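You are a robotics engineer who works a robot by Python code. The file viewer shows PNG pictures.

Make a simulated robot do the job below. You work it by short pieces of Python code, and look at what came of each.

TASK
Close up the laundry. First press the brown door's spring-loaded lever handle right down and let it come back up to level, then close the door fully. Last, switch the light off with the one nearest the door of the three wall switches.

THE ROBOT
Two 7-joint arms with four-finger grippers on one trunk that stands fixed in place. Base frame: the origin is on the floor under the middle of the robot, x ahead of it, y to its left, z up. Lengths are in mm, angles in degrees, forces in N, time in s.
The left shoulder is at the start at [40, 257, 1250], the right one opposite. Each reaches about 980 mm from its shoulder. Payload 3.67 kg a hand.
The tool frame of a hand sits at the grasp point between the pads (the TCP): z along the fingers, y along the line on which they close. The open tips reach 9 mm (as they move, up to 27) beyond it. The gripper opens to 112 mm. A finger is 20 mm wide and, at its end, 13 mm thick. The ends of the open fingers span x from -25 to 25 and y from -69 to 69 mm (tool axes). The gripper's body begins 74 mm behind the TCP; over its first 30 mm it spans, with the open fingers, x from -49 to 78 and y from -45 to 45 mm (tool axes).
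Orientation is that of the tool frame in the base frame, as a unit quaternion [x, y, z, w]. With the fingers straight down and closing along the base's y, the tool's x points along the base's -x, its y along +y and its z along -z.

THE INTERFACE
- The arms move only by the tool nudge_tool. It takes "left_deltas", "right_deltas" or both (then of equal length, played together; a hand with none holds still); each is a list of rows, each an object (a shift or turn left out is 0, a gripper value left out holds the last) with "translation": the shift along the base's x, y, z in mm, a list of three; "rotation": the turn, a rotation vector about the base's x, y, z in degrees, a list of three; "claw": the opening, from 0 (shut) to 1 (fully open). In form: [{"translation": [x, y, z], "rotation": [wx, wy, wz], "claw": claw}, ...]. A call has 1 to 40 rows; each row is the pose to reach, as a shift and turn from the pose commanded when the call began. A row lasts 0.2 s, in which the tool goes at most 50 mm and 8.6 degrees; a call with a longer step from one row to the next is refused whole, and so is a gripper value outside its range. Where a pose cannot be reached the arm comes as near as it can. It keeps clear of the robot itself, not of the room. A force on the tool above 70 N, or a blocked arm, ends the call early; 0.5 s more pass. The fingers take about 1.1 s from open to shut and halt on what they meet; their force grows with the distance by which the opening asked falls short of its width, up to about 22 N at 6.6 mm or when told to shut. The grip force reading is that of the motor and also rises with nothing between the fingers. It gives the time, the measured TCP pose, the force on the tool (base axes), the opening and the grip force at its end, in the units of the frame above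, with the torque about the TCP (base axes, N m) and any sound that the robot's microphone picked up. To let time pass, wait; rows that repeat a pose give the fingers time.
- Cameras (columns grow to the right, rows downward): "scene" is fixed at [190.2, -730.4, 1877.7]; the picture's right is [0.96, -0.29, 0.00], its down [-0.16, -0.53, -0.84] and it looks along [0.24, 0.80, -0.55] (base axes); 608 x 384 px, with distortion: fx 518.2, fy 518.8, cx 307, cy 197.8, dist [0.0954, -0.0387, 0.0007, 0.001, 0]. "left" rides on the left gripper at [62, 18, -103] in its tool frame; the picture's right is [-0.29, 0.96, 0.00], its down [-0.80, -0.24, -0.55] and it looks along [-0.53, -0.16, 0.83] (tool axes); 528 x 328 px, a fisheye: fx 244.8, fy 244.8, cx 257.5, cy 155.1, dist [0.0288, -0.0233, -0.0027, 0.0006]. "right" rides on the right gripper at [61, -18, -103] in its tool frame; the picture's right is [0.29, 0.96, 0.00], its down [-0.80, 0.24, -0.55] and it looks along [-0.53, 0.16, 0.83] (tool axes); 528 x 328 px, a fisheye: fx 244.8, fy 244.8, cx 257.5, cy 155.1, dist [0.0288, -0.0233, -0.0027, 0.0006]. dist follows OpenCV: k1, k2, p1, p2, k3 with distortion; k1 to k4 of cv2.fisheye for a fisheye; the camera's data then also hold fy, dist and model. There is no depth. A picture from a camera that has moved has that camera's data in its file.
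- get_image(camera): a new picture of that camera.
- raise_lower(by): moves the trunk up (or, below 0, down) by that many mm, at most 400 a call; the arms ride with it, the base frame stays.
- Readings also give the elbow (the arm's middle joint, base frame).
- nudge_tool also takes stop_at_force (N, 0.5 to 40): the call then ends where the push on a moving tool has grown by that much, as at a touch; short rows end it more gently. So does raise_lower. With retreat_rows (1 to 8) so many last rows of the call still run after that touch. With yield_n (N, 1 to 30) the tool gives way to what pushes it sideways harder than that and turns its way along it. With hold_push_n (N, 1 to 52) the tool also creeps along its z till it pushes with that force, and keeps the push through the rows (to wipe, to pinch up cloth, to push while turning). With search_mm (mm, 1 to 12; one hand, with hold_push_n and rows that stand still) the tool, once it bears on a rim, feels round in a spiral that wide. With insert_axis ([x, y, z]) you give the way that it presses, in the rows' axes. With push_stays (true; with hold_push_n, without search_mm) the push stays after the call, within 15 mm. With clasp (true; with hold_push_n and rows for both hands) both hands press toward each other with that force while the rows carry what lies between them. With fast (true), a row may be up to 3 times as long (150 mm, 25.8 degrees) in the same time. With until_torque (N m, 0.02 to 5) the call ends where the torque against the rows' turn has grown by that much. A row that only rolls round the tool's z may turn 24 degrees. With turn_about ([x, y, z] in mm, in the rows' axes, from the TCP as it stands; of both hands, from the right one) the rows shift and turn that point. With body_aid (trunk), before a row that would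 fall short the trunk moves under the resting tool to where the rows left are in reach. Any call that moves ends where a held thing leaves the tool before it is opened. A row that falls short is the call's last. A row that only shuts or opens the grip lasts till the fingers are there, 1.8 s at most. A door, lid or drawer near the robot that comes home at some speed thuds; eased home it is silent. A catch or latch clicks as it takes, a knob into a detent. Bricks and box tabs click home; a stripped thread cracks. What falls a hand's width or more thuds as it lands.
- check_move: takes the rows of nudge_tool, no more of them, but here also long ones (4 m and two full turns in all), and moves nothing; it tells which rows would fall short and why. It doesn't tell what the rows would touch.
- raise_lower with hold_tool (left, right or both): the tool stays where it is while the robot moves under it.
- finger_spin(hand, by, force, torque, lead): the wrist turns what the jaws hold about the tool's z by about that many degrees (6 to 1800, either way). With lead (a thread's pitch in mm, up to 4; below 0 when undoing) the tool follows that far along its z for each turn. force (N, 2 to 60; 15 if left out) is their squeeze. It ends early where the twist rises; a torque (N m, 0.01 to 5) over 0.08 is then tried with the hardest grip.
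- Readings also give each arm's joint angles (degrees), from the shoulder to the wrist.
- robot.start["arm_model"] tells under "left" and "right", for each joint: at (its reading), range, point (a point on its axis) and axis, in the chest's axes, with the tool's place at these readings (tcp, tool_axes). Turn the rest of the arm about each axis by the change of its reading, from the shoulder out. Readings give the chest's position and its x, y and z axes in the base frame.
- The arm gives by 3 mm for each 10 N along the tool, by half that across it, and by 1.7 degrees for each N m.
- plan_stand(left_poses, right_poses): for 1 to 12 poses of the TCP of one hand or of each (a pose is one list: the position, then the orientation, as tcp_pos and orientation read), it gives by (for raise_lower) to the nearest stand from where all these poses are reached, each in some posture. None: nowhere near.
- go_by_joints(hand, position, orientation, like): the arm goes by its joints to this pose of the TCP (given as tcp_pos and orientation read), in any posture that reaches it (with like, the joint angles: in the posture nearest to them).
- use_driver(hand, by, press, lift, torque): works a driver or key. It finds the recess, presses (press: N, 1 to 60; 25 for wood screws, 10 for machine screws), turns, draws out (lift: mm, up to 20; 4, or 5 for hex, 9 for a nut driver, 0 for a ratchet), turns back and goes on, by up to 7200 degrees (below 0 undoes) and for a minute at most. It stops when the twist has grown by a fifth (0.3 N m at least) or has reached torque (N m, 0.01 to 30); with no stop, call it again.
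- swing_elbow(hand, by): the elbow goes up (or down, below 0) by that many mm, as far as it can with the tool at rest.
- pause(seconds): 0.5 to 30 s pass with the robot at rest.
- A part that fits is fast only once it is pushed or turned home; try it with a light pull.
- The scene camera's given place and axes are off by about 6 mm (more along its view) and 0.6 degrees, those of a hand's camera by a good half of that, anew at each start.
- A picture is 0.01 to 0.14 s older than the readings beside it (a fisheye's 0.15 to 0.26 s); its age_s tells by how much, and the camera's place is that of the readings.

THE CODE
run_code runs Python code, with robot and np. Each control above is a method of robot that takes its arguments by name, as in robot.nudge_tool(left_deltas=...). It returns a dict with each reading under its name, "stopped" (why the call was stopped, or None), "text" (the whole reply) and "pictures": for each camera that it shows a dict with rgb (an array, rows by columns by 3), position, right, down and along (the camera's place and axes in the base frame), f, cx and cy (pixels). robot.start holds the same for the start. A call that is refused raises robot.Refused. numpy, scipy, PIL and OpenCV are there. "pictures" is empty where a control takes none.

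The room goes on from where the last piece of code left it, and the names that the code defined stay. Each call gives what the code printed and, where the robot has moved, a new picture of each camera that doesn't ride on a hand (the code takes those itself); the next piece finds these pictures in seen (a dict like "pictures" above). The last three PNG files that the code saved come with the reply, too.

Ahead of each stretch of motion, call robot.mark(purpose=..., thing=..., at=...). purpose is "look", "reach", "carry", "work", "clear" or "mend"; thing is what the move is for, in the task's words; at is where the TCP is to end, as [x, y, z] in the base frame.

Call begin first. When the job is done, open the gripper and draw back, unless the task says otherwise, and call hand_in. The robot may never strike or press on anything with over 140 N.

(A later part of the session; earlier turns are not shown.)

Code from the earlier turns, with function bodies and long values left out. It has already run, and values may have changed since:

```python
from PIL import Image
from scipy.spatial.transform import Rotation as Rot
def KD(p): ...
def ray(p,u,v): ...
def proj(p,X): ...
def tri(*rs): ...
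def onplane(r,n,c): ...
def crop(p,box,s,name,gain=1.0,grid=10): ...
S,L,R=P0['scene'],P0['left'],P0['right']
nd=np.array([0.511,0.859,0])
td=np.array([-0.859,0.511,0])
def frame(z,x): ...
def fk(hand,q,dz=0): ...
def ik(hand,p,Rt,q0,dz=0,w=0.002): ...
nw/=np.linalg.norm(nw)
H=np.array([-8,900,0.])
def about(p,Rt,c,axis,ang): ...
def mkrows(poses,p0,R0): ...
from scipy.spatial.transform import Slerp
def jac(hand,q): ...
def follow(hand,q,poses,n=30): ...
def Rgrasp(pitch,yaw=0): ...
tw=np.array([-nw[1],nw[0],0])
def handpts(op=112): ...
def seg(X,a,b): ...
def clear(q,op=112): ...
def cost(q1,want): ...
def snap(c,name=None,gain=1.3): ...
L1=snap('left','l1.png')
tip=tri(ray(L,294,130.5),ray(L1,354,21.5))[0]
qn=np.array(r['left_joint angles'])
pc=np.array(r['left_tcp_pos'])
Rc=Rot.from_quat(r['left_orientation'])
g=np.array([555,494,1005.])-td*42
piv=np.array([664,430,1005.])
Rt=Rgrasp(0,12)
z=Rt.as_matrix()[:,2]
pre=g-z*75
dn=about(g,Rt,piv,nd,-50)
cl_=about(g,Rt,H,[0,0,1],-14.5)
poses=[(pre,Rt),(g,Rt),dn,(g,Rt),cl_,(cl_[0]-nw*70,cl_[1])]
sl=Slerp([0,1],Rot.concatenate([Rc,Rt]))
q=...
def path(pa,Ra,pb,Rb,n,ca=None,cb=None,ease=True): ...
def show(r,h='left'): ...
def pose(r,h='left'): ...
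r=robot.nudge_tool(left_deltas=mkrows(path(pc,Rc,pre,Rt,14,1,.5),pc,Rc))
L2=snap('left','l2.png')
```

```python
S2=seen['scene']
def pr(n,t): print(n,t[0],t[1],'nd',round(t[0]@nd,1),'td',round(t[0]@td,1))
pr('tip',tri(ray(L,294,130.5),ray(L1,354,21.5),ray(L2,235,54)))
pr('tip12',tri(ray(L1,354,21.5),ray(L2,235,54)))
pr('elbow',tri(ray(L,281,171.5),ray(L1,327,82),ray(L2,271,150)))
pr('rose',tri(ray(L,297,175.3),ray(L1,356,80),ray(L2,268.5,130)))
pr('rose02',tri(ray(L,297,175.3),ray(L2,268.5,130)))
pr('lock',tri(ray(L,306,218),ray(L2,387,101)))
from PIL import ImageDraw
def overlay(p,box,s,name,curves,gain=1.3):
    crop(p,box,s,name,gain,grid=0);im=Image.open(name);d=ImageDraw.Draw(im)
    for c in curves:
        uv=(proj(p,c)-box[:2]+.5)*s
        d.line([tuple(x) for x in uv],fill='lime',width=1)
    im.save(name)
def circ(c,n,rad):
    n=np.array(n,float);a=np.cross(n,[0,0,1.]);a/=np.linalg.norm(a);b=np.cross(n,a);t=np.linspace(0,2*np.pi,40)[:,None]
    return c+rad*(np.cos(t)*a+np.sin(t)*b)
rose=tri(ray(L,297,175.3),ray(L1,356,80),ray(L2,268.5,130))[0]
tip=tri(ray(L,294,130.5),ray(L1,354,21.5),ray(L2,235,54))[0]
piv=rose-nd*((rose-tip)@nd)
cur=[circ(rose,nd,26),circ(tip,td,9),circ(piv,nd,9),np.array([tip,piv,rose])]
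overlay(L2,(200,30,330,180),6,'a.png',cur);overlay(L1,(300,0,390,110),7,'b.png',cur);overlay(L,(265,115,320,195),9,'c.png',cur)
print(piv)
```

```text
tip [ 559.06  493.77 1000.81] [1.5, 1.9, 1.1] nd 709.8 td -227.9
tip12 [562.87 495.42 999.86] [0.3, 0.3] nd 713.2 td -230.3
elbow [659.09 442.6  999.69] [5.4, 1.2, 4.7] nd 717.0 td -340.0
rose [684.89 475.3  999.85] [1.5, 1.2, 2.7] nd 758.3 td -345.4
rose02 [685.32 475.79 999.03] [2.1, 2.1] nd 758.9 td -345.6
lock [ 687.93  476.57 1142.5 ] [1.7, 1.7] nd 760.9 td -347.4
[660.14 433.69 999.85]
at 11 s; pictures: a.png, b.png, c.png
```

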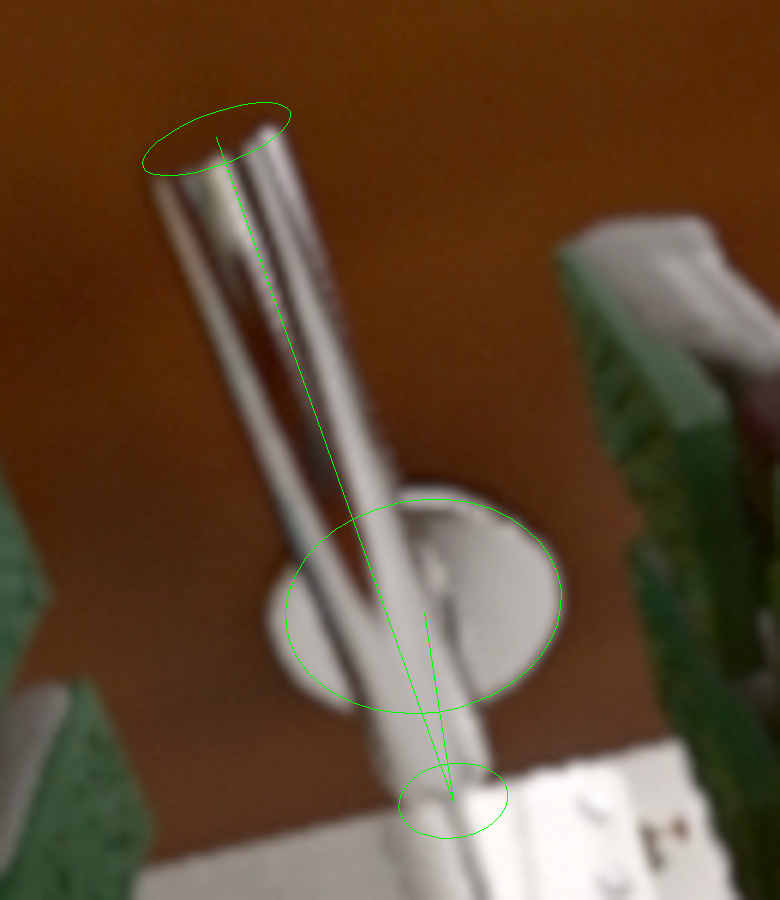

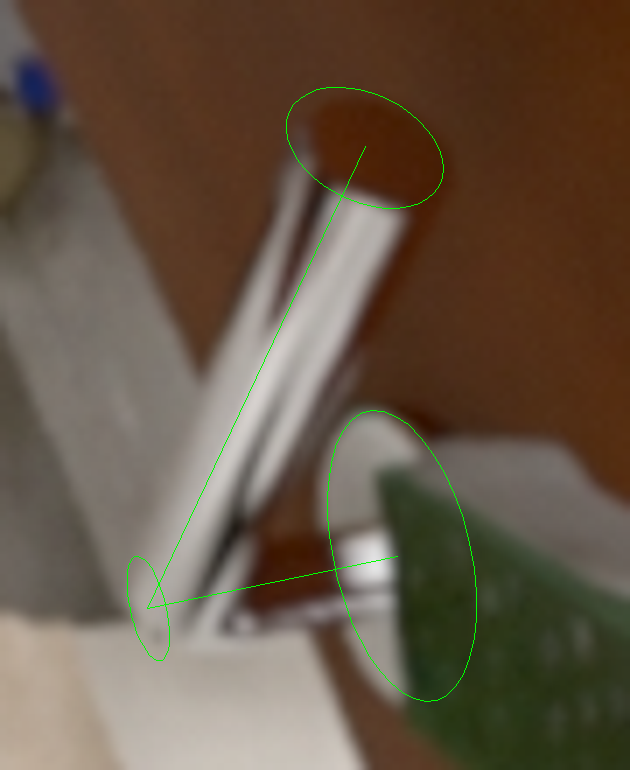

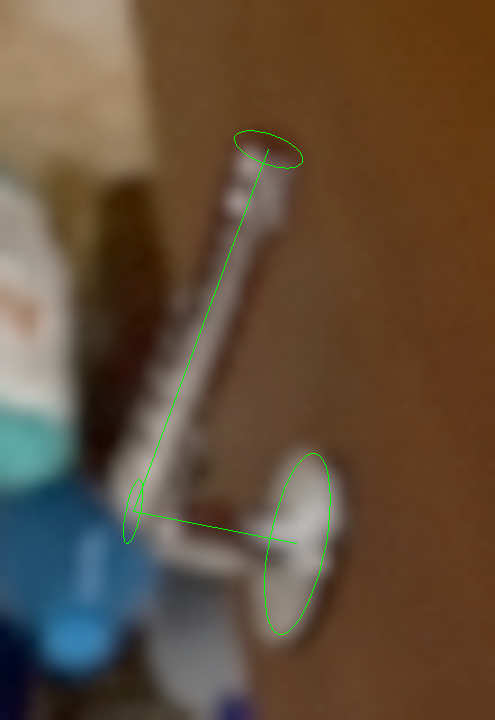

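```python
nd=nd/np.linalg.norm(nd);td=td/np.linalg.norm(td)
Z=np.array([0,0,1.])
piv=nd*712.5-td*346+Z*1000.2
g=piv+td*80
pcmd,Rcmd=pose(r)
robot.mark(purpose='reach',thing="brown door's lever handle",at=[float(v) for v in g])
ps=path(pcmd,Rcmd,g,Rcmd,5,.5,.36)+[(g,Rcmd,0.0)]
r=robot.nudge_tool(left_deltas=mkrows(ps,pcmd,Rcmd))
show(r)
L3=snap('left','l3.png')
```

```text
t 13.0 stopped None
  tcp_pos [595.0, 476.1, 1000.4]
  orientation [0.257, 0.659, 0.659, 0.255]
  contact_force [0.4, 0.2, 1.5]
  moment [0.04, -0.01, 0.0]
  opening 17.3
  grip_force 22.1
  joint angles [0.2, 38.2, -15.5, 112.4, -50.4, -73.4, -8.9]
  elbow [73.1, 467.7, 967.8]
{"left joints allow a turn about the tool's z of": [180.0, -200.0], 'trunk travel left (down, up)': [-372.0, 142.0], 'chest position': [5.8, 1.6, 1249.6]}
at 13 s; pictures: scene, l3.png
```

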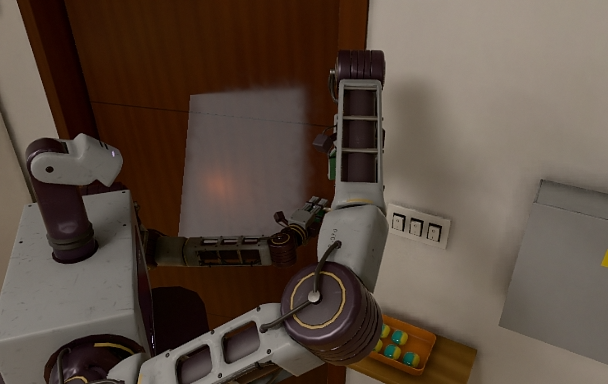

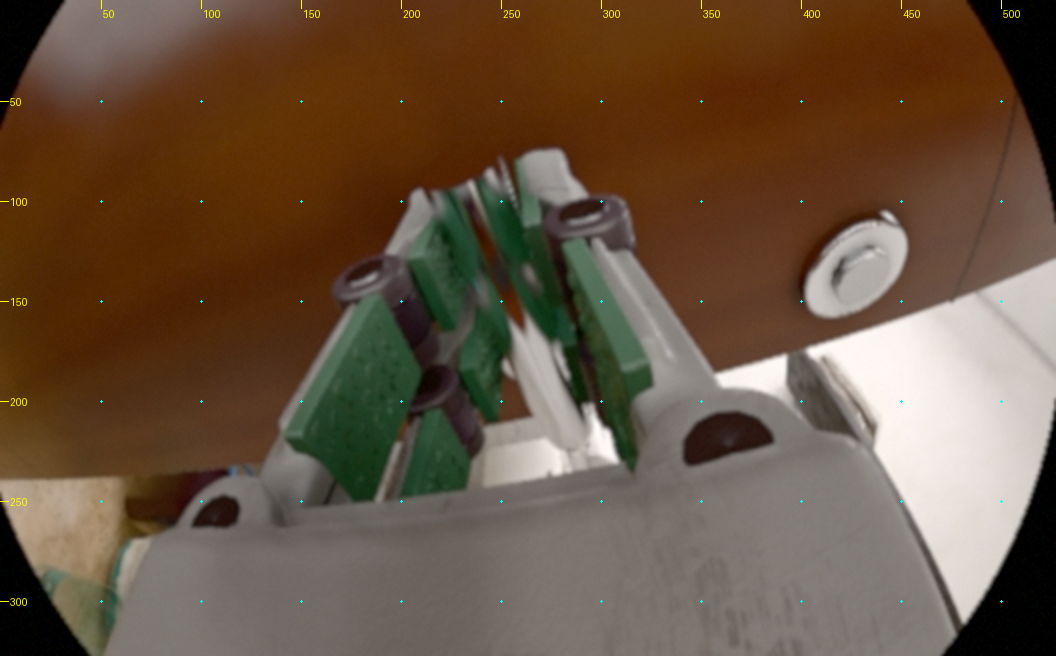

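```python
Rg=Rcmd; pg=g.copy()
def lever(a): return about(pg,Rg,piv,nd,-a)
def levstate(r):
    p,Rr=pose(r);v=p-piv
    a=np.degrees(np.arctan2(-v[2],v@td));ar=-(Rr*Rg.inv()).as_rotvec(degrees=True)@nd
    F=np.array(r['left_contact_force']);M=np.array(r['left_moment'])
    T=(np.cross(v/1000,F)+M)@nd
    print('angle pos %.1f rot %.1f torque %.2f Fn %.1f'%(a,ar,T,F@nd),F,M,r['left_opening'],r['stopped'])
    return a,ar,T
robot.mark(purpose='work',thing="brown door's lever handle",at=[float(v) for v in lever(42)[0]])
r=robot.nudge_tool(left_deltas=mkrows([lever(a) for a in np.arange(3,24.1,3)],pg,Rg),stop_at_force=32)
a,ar,T=levstate(r)
if r['stopped'] is None:
    r=robot.nudge_tool(left_deltas=mkrows([lever(a) for a in np.arange(26,50.1,2)],*lever(24)),stop_at_force=12)
    a,ar,T=levstate(r)
print(r['text'])
L4=snap('left','l4.png')
```

```text
angle pos 24.1 rot 23.2 torque 0.72 Fn 1.0 [-1.4  2.   2. ] [ 0.33  0.39 -0.09] 17.3 None
angle pos 42.3 rot 41.3 torque 1.45 Fn 0.8 [-3.8  3.2  3.7] [ 0.52  0.82 -0.03] 18.3 stopped in row 12 (left hand): the force on the tool changed by as much as was asked; the commanded pose now lies on the row's line, as far along as the tool got
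time: 18.1
left_tcp_pos: [612.2, 466.6, 947.0]
left_orientation: [-0.008, 0.652, 0.583, 0.485]
left_contact_force: [-3.8, 3.2, 3.7]
left_moment: [0.52, 0.82, -0.03]
left_opening: 18.3
left_grip_force: 21.5
left_joint angles: [2.9, 27.6, -17.4, 97.3, -71.7, -69.8, 42.5]
left_elbow: [84.8, 410.9, 936.6]
right_tcp_pos: [507.8, 8.6, 1366.9]
right_orientation: [0.0, 1.0, -0.001, 0.0]
right_contact_force: [-0.8, 0.2, -0.6]
right_moment: [-0.03, -0.02, 0.0]
right_opening: 112.3
right_grip_force: 0.0
right_joint angles: [116.6, 15.0, -76.3, 76.2, -68.0, 114.7, -110.8]
right_elbow: [346.3, -315.1, 1410.3]
left joints allow a turn about the tool's z of: [230.0, -130.0]
trunk travel left (down, up): [-372.0, 142.0]
chest position: [5.2, 1.6, 1249.3]
chest axes: [[1.0, -0.0002, -0.0035], [0.0001, 1.0, -0.0012], [0.0035, 0.0012, 1.0]]
heard: thud
stopped in row 12 (left hand): the force on the tool changed by as much as was asked; the commanded pose now lies on the row's line, as far along as the tool got
at 18 s; pictures: scene, l4.png
```

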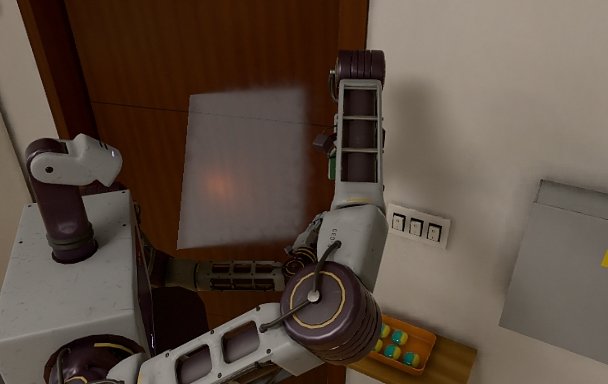

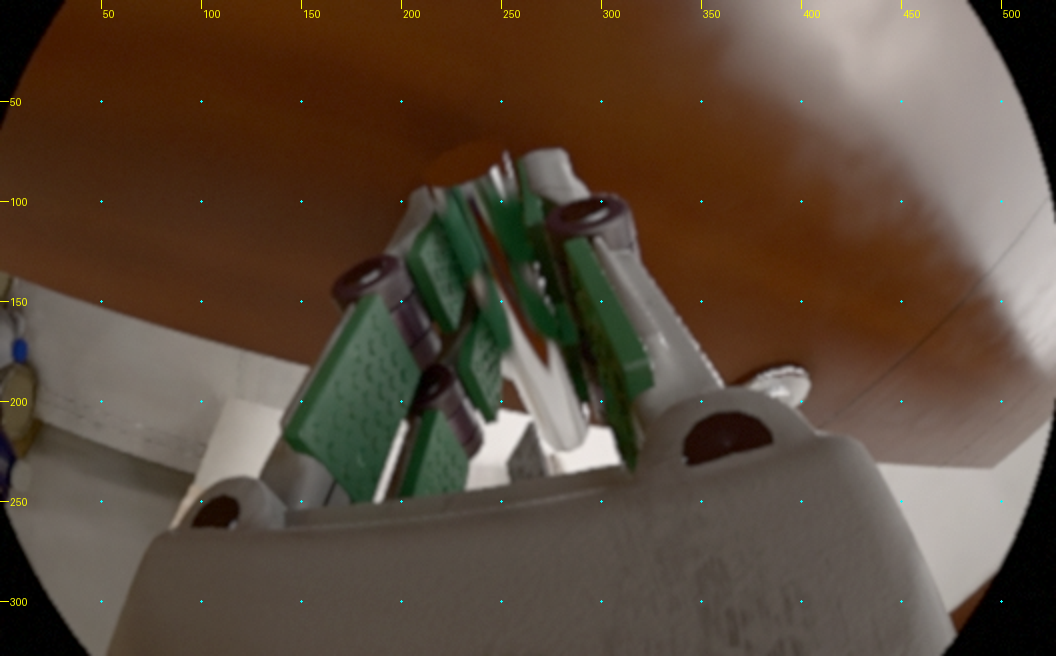

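```python
print(clear(np.array(r['left_joint angles']),18)[0])
robot.mark(purpose='work',thing="brown door's lever handle",at=[float(v) for v in pg])
r=robot.nudge_tool(left_deltas=mkrows([lever(a) for a in [40,35,29,23,17,12,8,5,2.5,1,0]],*lever(43)))
levstate(r);show(r)
L5=snap('left','l5.png')
```

```text
[ 21.28  38.99  16.52 401.43]
angle pos 0.7 rot 0.2 torque 0.05 Fn -1.1 [ 0.8 -1.7  1. ] [-0.11  0.03  0.01] 17.2 None
t 20.6 stopped None
  tcp_pos [594.5, 476.7, 999.3]
  orientation [0.256, 0.654, 0.663, 0.259]
  contact_force [0.8, -1.7, 1.0]
  moment [-0.11, 0.03, 0.01]
  opening 17.2
  grip_force 22.0
  joint angles [-0.3, 37.3, -14.7, 112.0, -52.0, -72.2, -8.7]
  elbow [69.0, 459.6, 966.0]
{"left joints allow a turn about the tool's z of": [180.0, -200.0], 'trunk travel left (down, up)': [-372.0, 142.0], 'chest position': [6.0, 1.3, 1249.3]}
at 21 s; pictures: scene, l5.png
```

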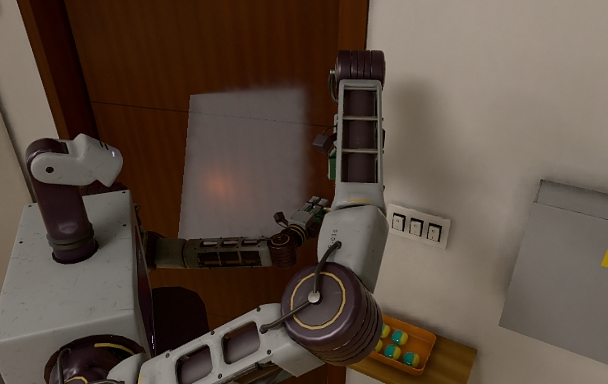

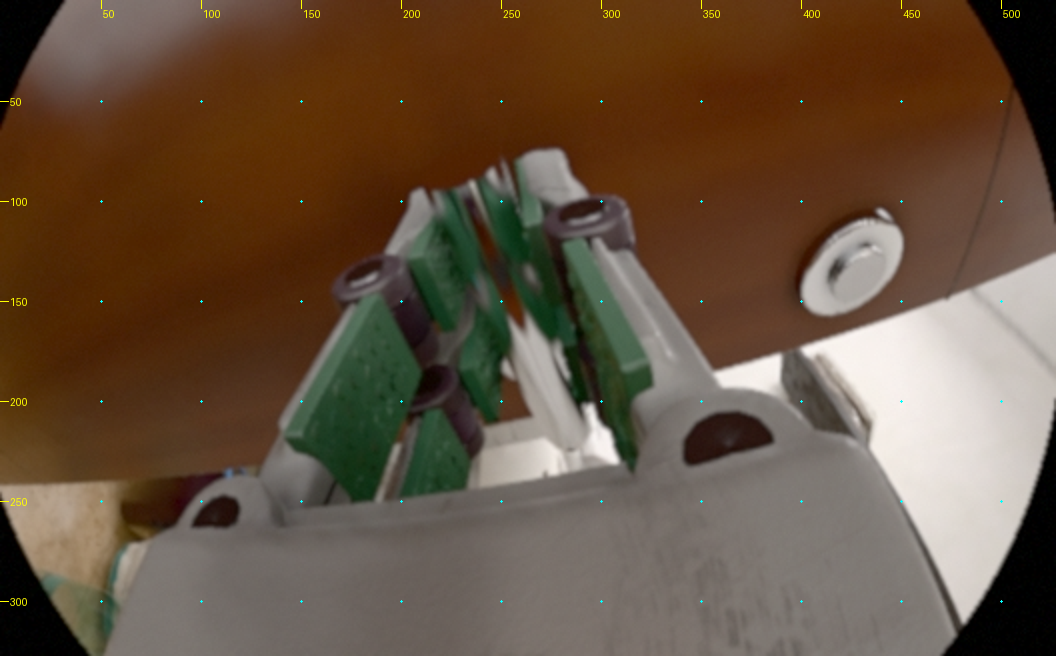

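```python
S3=seen['scene']
for uv in [(190,95),(178,249),(305,88),(303,150),(60,0),(90,100),(70,35)]:
    X=onplane(ray(S3,*uv),nd,760);print(uv,X,round(X@td),round(X@nw),round(X@tw))
for uv,c in [((17,0),515),((52,120),515),((37,0),515),((68,120),515),((339,10),515),((368,10),515)]:
    X=onplane(ray(S3,*uv),nw,c);print('casing',uv,X,round(X@tw))
for uv in [(0,223),(225,173),(440,121)]:
    X=onplane(ray(L2,*uv),nd,764);print('edge',X,round(X@td))
Hh=nd*808+td*440;print(Hh,Hh@nw,Hh@tw)
for a in (10,11,12,13,13.7):
    p,_=about(pg,Rg,Hh,Z,-a);e,_=about(nd*764-td*405,Rg,Hh,Z,-a);print(a,p,e@nw,e@tw)
crop(S3,(0,0,400,300),3,'a.png',1.8,grid=50)
```

```text
(190, 95) [ 281.15  717.06 1301.18] 125 709 302
(178, 249) [174.1  780.74 712.93] 250 679 423
(305, 88) [ 573.07  543.4  1355.18] -215 789 -28
(303, 150) [ 567.62  546.65 1166.88] -208 788 -22
(60, 0) [ -11.97  891.43 1533.65] 466 628 633
(90, 100) [  -1.55  885.23 1250.28] 454 631 621
(70, 35) [ -10.14  890.34 1441.57] 464 628 631
casing (17, 0) [-100.63  820.5  1553.04] 647
casing (52, 120) [-107.05  826.81 1224.  ] 656
casing (37, 0) [ -47.62  768.46 1562.02] 572
casing (68, 120) [ -58.19  778.84 1239.19] 587
casing (339, 10) [ 534.14  197.31 1637.68] -243
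casing (368, 10) [ 574.31  157.87 1643.71] -299
edge [729.71 454.87  84.12] -395
edge [733.96 452.35 923.59] -400
edge [ 738.56  449.61 1237.58] -405
[ 34.95 919.37   0.  ] 680.5284447705483 619.1486379361412
10 [ 507.47  386.2  1000.2 ] 691.5251029889859 -226.924688382581
11 [ 498.09  378.03 1000.2 ] 676.7574125780169 -226.9877454656145
12 [ 488.58  370.03 1000.2 ] 661.9908708599846 -226.79306120955656
13 [ 478.92  362.2  1000.2 ] 647.2299758665431 -226.34069491711762
13.7 [ 472.08  356.81 1000.2 ] 636.9031170569231 -225.87078833871007
at 21 s; pictures: a.png
```

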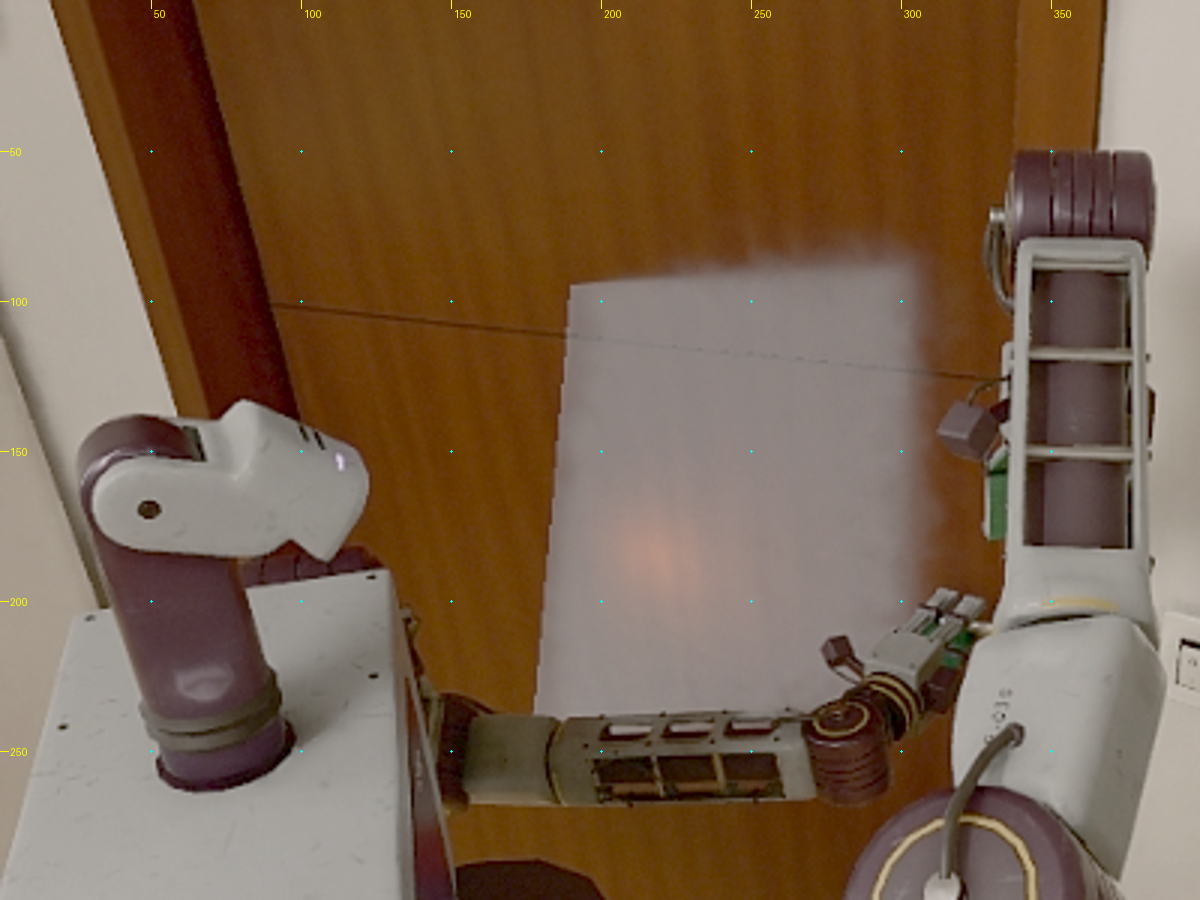

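```python
Hh=nd*808+td*455
def door(a): return about(pg,Rg,Hh,Z,-a)
c=door(15.5)
ck=robot.check_move(left_deltas=mkrows([door(8),c,(c[0]-nw*60,c[1])],pg,Rg))['text'];print(ck)
assert 'every row' in ck or 'row 3 (' in ck
robot.mark(purpose='work',thing="brown door",at=[float(v) for v in door(15)[0]])
steps=np.array([.2,.4,.6,.8,1,1,1,1,1,1,1,.9,.8,.6,.4,.3]);A=np.cumsum(steps)
r=robot.nudge_tool(left_deltas=mkrows([(door(a)[0]+Z*0.7,door(a)[1]) for a in A],pg,Rg))
show(r);print(A[-1])
L6=snap('left','l6.png')
```

```text
every row is in reach
t 24.1 stopped None
  tcp_pos [487.9, 366.2, 1000.2]
  orientation [0.326, 0.622, 0.632, 0.327]
  contact_force [6.3, -6.7, -1.2]
  moment [0.05, -0.03, -0.2]
  opening 17.2
  grip_force 21.5
  joint angles [-17.9, 42.2, -20.1, 132.5, -59.8, -75.0, -5.9]
  elbow [-11.7, 485.6, 984.1]
{"left joints allow a turn about the tool's z of": [180.0, -200.0], 'trunk travel left (down, up)': [-372.0, 142.0], 'chest position': [6.7, 1.1, 1249.3]}
12.000000000000002
at 24 s; pictures: scene, l6.png
```

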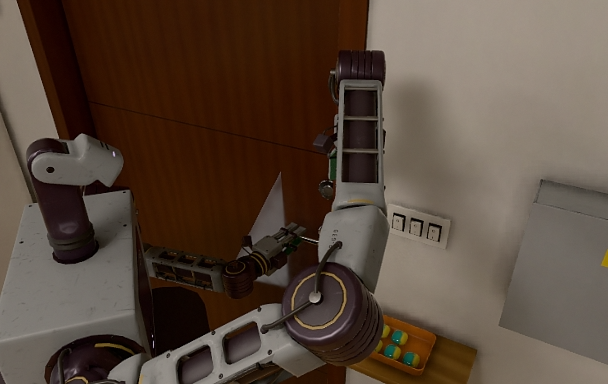

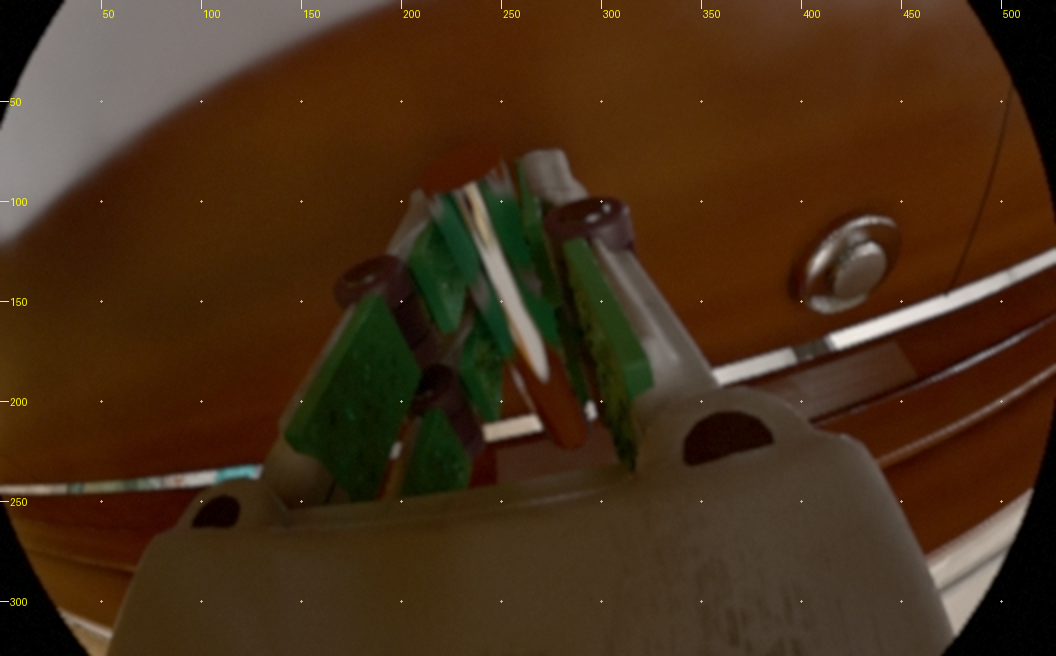

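```python
def door2(a):
    p,Rr=door(a);return p+Z*0.7-tw*min(1,max(0,(a-12)/0.6))*(2.0+(a-12)*.2),Rr
A=np.arange(12.3,16.6,.3)
robot.mark(purpose='work',thing="brown door",at=[float(v) for v in door2(15.5)[0]])
r=robot.nudge_tool(left_deltas=mkrows([door2(a) for a in A],*door2(12)),stop_at_force=22)
print(r['text'])
def doorang(r):
    v=pose(r)[0]-Hh;u=pg-Hh
    return np.degrees(np.arctan2(u[1],u[0])-np.arctan2(v[1],v[0]))
print(doorang(r))
L7=snap('left','l7.png',1.6)
```

```text
time: 27.5
left_tcp_pos: [456.8, 340.5, 1000.3]
left_orientation: [0.341, 0.614, 0.623, 0.344]
left_contact_force: [-1.7, 1.6, -0.3]
left_moment: [0.05, 0.02, 0.22]
left_opening: 17.2
left_grip_force: 21.8
left_joint angles: [-22.8, 43.2, -22.2, 137.0, -63.6, -75.6, -4.8]
left_elbow: [-35.1, 488.3, 993.1]
right_tcp_pos: [509.0, 8.9, 1366.3]
right_orientation: [0.0, 1.0, -0.001, 0.0]
right_contact_force: [0.3, -0.2, -0.4]
right_moment: [0.02, 0.02, -0.01]
right_opening: 112.3
right_grip_force: 0.0
right_joint angles: [116.5, 15.0, -76.3, 76.1, -68.1, 114.7, -110.9]
right_elbow: [346.7, -317.2, 1414.2]
left joints allow a turn about the tool's z of: [180.0, -190.0]
trunk travel left (down, up): [-372.0, 142.0]
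chest position: [4.8, 1.5, 1250.6]
chest axes: [[1.0, 0.0002, -0.0037], [-0.0002, 1.0, -0.0016], [0.0037, 0.0016, 1.0]]
heard: thud
stopped in row 15 (left hand): the force on the tool changed by as much as was asked; the commanded pose now lies on the row's line, as far along as the tool got
15.161322997670226
at 28 s; pictures: scene, l7.png
```

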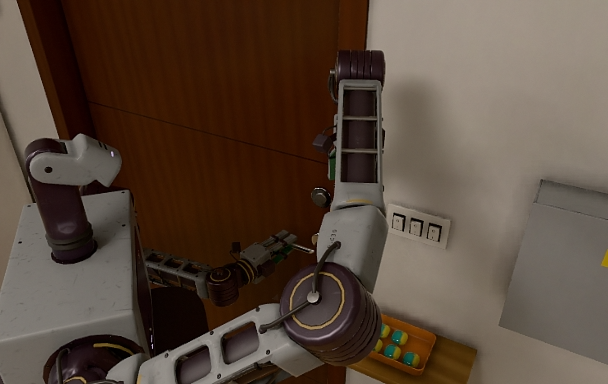

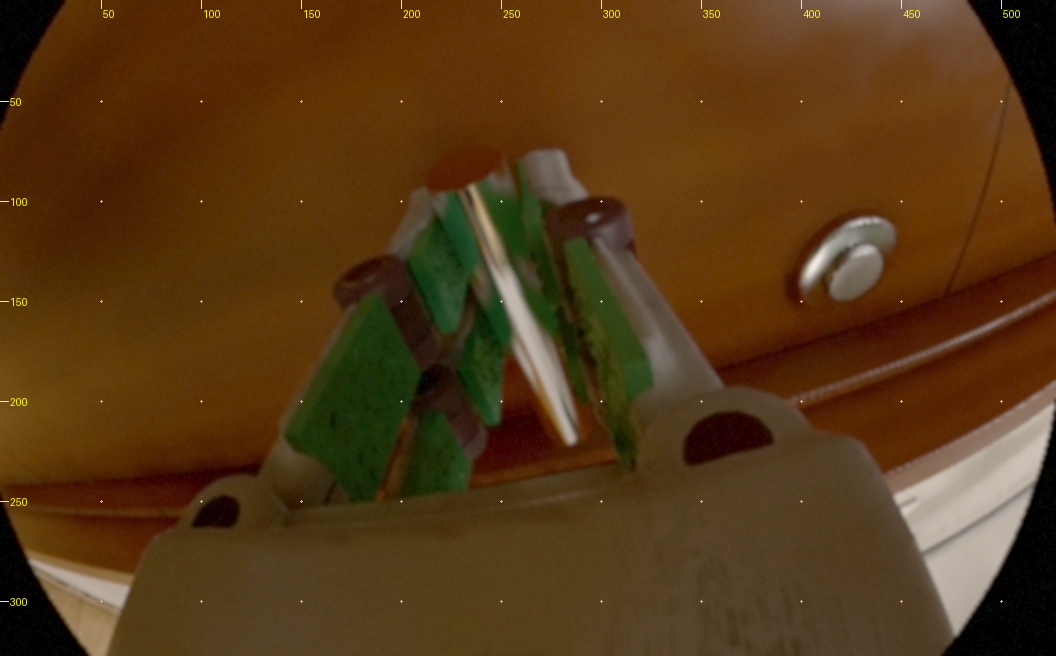

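```python
pcl,Rcl=pose(r)
robot.mark(purpose='work',thing="brown door",at=[float(v) for v in pcl+nw*6])
r=robot.nudge_tool(left_deltas=[dict(translation=[float(v) for v in nw*d]) for d in (1.5,3,4.5,6)],stop_at_force=8)
print(r['text']);print(doorang(r),(pose(r)[0]-pcl)@nw,np.array(r['left_contact_force'])@nw)
L8=snap('left','l8.png',1.6)
```

```text
time: 28.8
left_tcp_pos: [459.9, 344.0, 999.7]
left_orientation: [0.347, 0.61, 0.621, 0.348]
left_contact_force: [0.5, -1.7, -0.2]
left_moment: [-0.09, 0.01, 0.12]
left_opening: 17.2
left_grip_force: 21.9
left_joint angles: [-23.1, 44.1, -21.2, 136.7, -62.8, -74.5, -4.2]
left_elbow: [-36.8, 495.6, 996.2]
right_tcp_pos: [508.2, 7.3, 1365.7]
right_orientation: [0.0, 1.0, -0.001, 0.0]
right_contact_force: [0.2, -1.1, 0.1]
right_moment: [0.01, 0.0, -0.05]
right_opening: 112.3
right_grip_force: 0.0
right_joint angles: [116.5, 15.1, -76.3, 76.3, -68.0, 114.7, -110.8]
right_elbow: [344.7, -319.8, 1409.9]
left joints allow a turn about the tool's z of: [180.0, -190.0]
trunk travel left (down, up): [-372.0, 142.0]
chest position: [5.2, 1.9, 1249.6]
chest axes: [[1.0, -0.0003, -0.004], [0.0003, 1.0, -0.0013], [0.004, 0.0013, 1.0]]
14.801847548173887 4.669309375702668 -0.8628039037173489
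at 29 s; pictures: scene, l8.png
```

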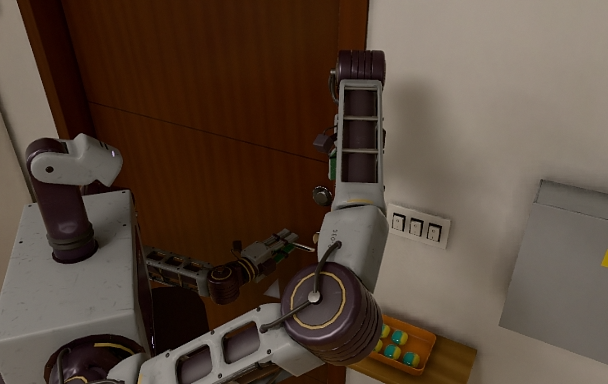

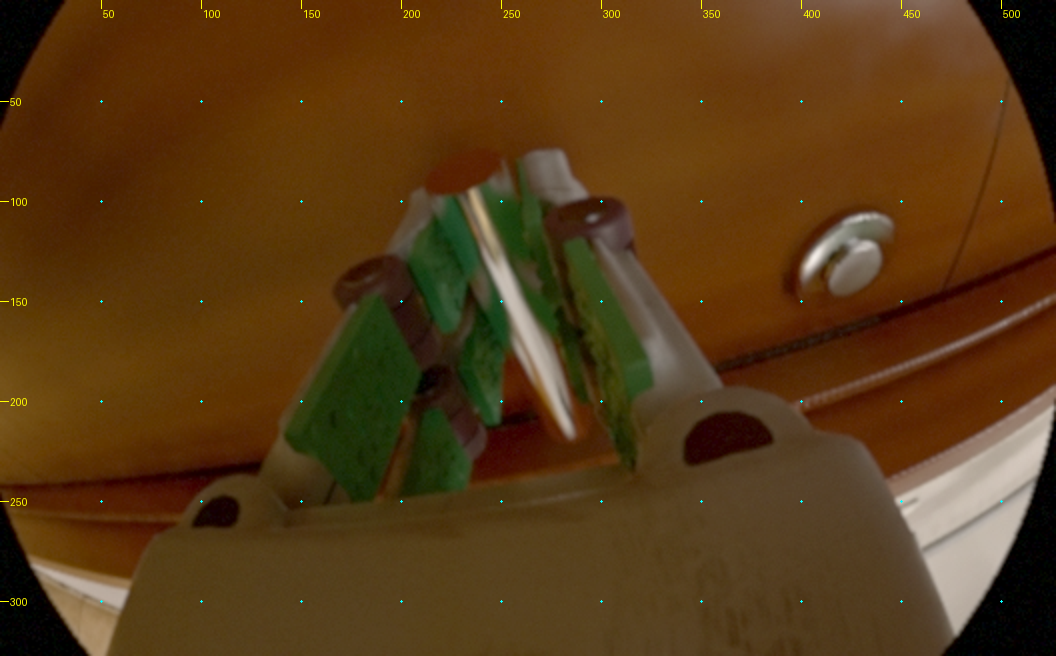

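```python
crop(L7,(340,90,528,250),6,'a.png',2.0,grid=0)
crop(L8,(340,90,528,250),6,'b.png',2.0,grid=0)
crop(L6,(340,90,528,250),6,'c.png',2.0,grid=0)
```

```text
at 29 s; pictures: a.png, b.png, c.png
```

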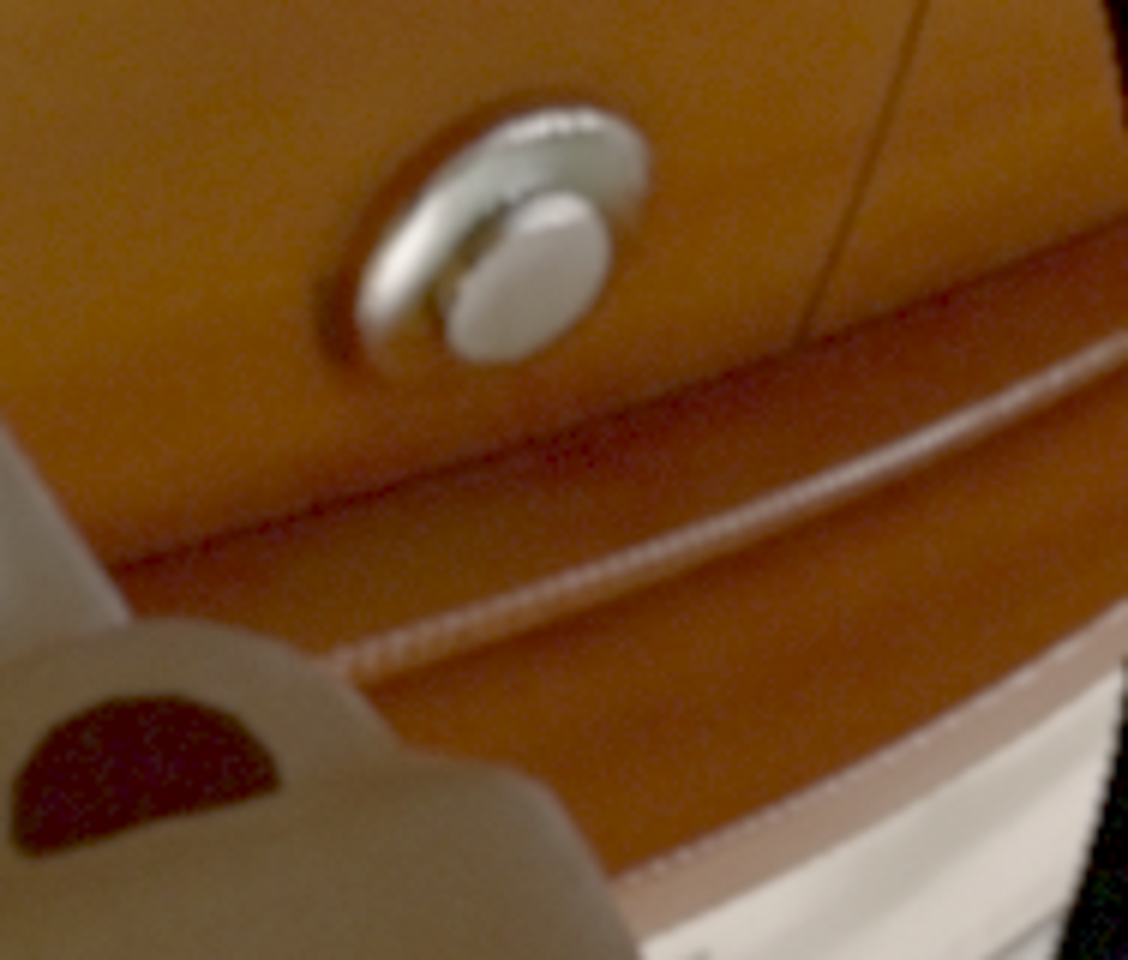

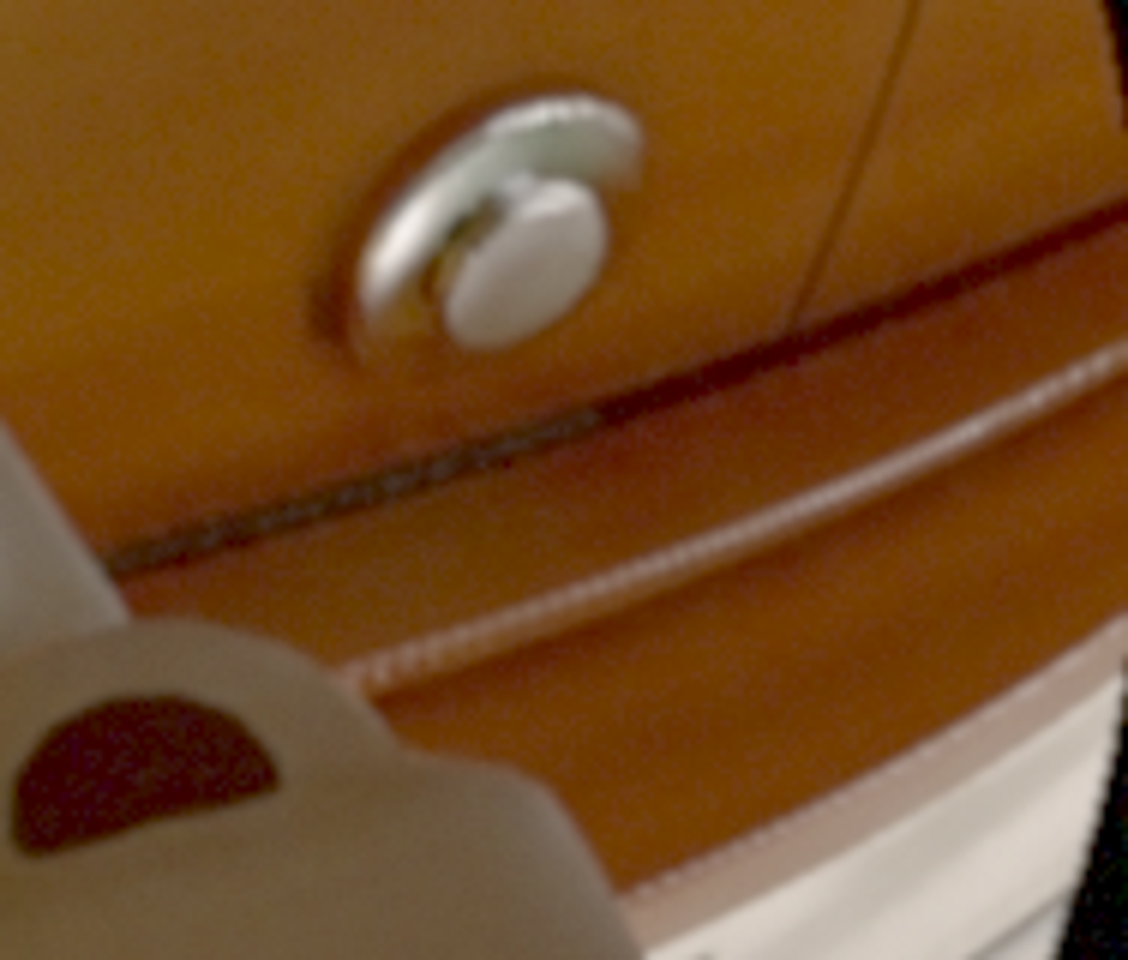

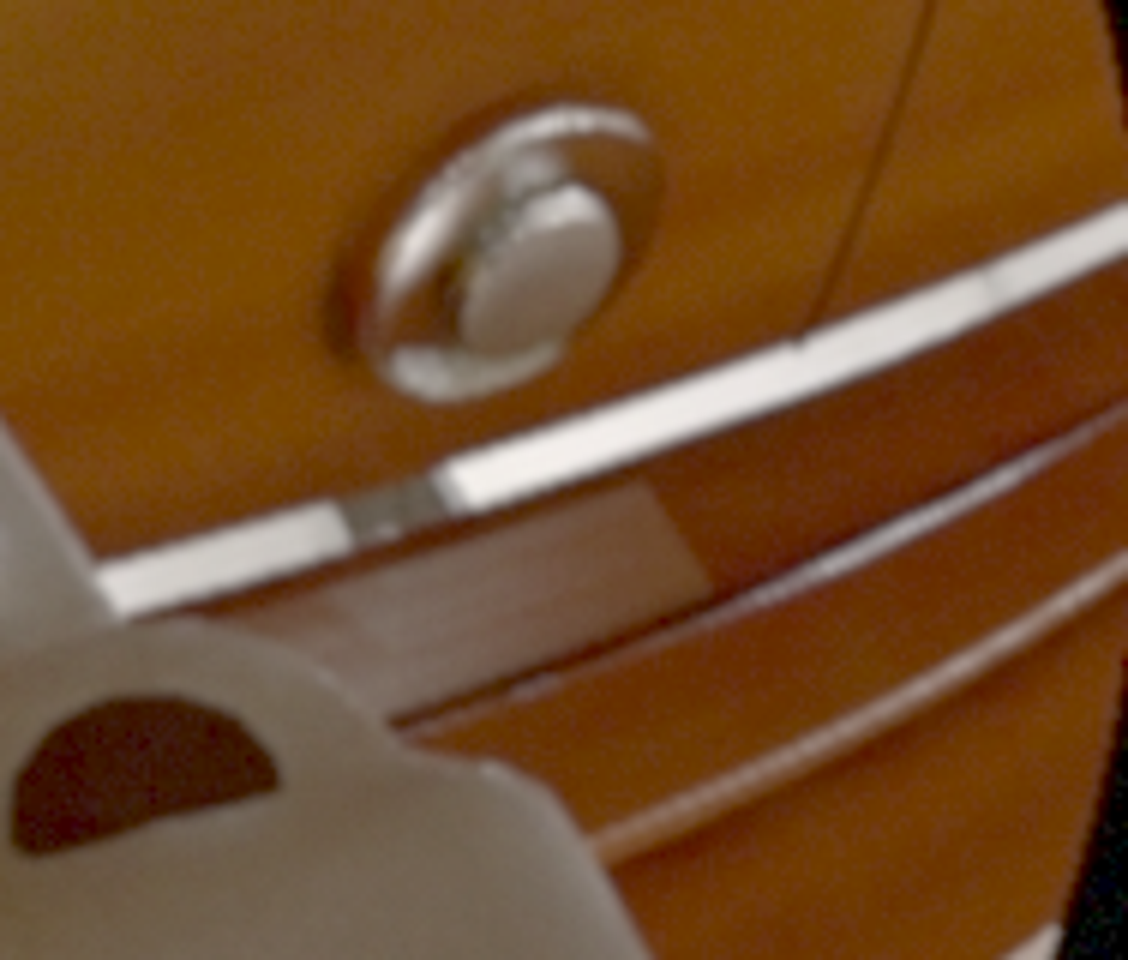

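```python
robot.mark(purpose='work',thing="brown door",at=[float(v) for v in pcl-nw*1])
r=robot.nudge_tool(left_deltas=[dict(translation=[float(v) for v in -nw*d]) for d in np.arange(1.3,17,1.3)],stop_at_force=20)
print(r['text']);print(doorang(r),(pose(r)[0]-pcl)@nw,np.array(r['left_contact_force'])@nw)
L9=snap('left','l9.png',1.6)
crop(L9,(340,90,528,250),5,'a.png',2.0,grid=0)
```

```text
time: 31.7
left_tcp_pos: [453.6, 338.9, 999.2]
left_orientation: [0.343, 0.611, 0.624, 0.345]
left_contact_force: [13.7, 12.2, -0.6]
left_moment: [-0.08, -0.05, 0.38]
left_opening: 17.5
left_grip_force: 22.0
left_joint angles: [-23.2, 43.1, -22.6, 137.3, -64.9, -75.9, -4.9]
left_elbow: [-35.2, 485.2, 995.8]
right_tcp_pos: [508.6, 8.6, 1365.3]
right_orientation: [0.0, 1.0, -0.001, 0.0]
right_contact_force: [-0.4, -1.3, 0.0]
right_moment: [0.02, 0.0, -0.01]
right_opening: 112.3
right_grip_force: 0.0
right_joint angles: [116.5, 15.5, -76.1, 76.8, -67.9, 114.7, -110.6]
right_elbow: [347.3, -320.3, 1412.4]
left joints allow a turn about the tool's z of: [180.0, -190.0]
trunk travel left (down, up): [-372.0, 142.0]
chest position: [7.0, 4.5, 1250.9]
chest axes: [[1.0, 0.0001, -0.0056], [-0.0001, 1.0, -0.003], [0.0056, 0.003, 1.0]]
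15.438076497764447 -3.3835604195425355 18.303532622114727
at 32 s; pictures: scene, l9.png, a.png
```

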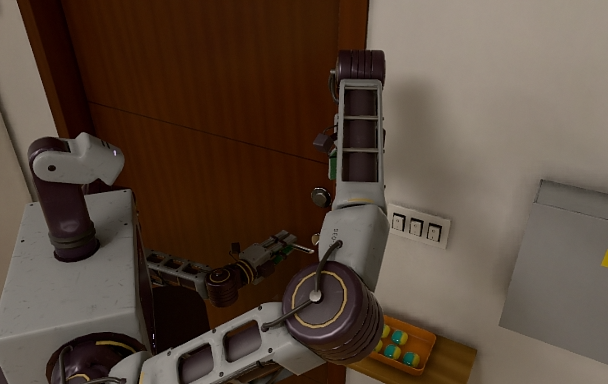

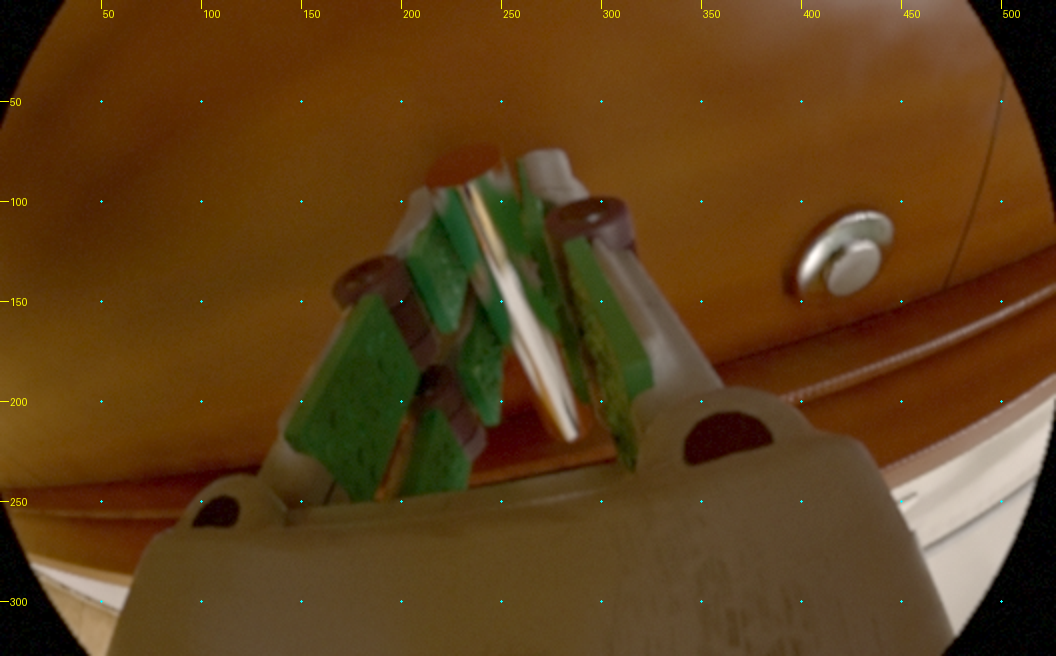

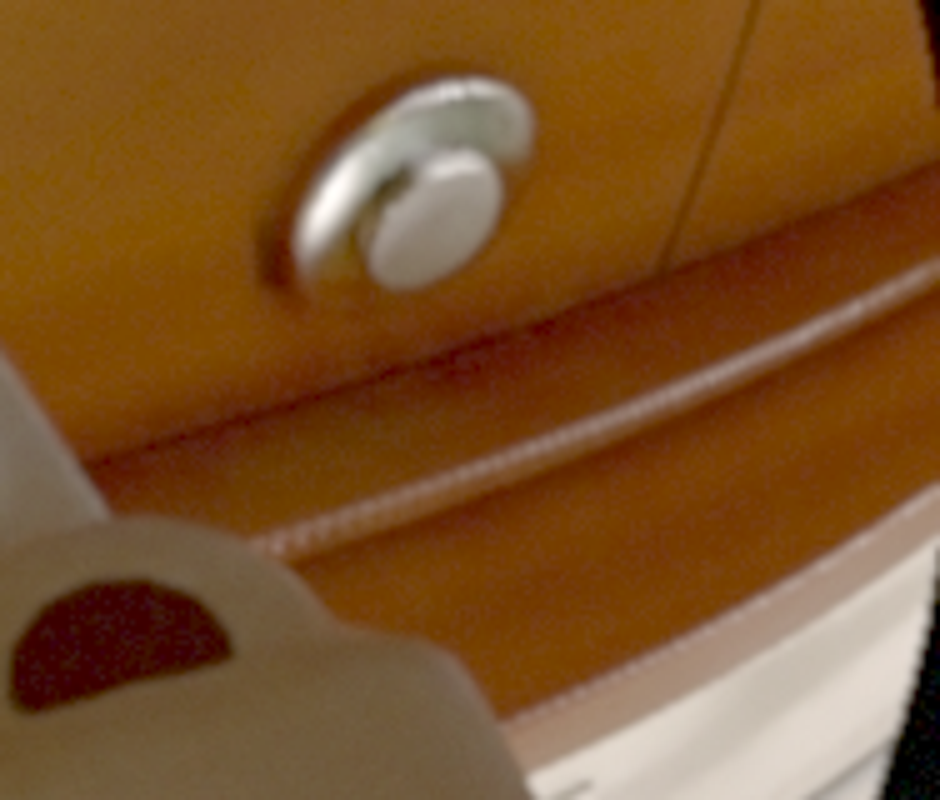

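```python
pc,Rc=pose(r)
rows=[dict(claw=.3),dict(translation=[float(v) for v in -nw*3],claw=.42)]
for d,c in [(12,.56),(26,.7),(42,.85),(55,.95),(62,1)]:
    rows.append(dict(translation=[float(v) for v in -nw*d],rotation=[0,0,8*d/62],claw=c))
ck=robot.check_move(left_deltas=rows)['text'];print(ck)
if 'every row' in ck:
    robot.mark(purpose='clear',thing="brown door's lever handle",at=[float(v) for v in pc-nw*67])
    r=robot.nudge_tool(left_deltas=rows);print(r['text'])
    L10=snap('left','l10.png',1.7)
    R1=snap('right','r1.png',1.4)
```

```text
every row is in reach
time: 35.0
left_tcp_pos: [404.6, 290.4, 1000.6]
left_orientation: [0.305, 0.634, 0.642, 0.305]
left_contact_force: [0.4, -1.1, 0.5]
left_moment: [0.04, 0.0, 0.01]
left_opening: 111.8
left_grip_force: 0.0
left_joint angles: [-22.2, 33.1, -33.2, 138.0, -77.4, -85.3, -10.5]
left_elbow: [-50.9, 432.1, 959.4]
right_tcp_pos: [508.3, 7.4, 1366.2]
right_orientation: [0.0, 1.0, -0.001, 0.0]
right_contact_force: [-0.2, -0.1, 0.2]
right_moment: [0.01, 0.03, 0.0]
right_opening: 112.3
right_grip_force: 0.1
right_joint angles: [116.5, 15.0, -76.3, 76.1, -68.1, 114.7, -110.9]
right_elbow: [347.6, -316.0, 1412.2]
left joints allow a turn about the tool's z of: [170.0, -180.0]
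trunk travel left (down, up): [-372.0, 142.0]
chest position: [3.3, 0.5, 1250.2]
chest axes: [[1.0, 0.0, -0.0033], [0.0, 1.0, -0.0008], [0.0033, 0.0008, 1.0]]
at 35 s; pictures: scene, l10.png, r1.png
```

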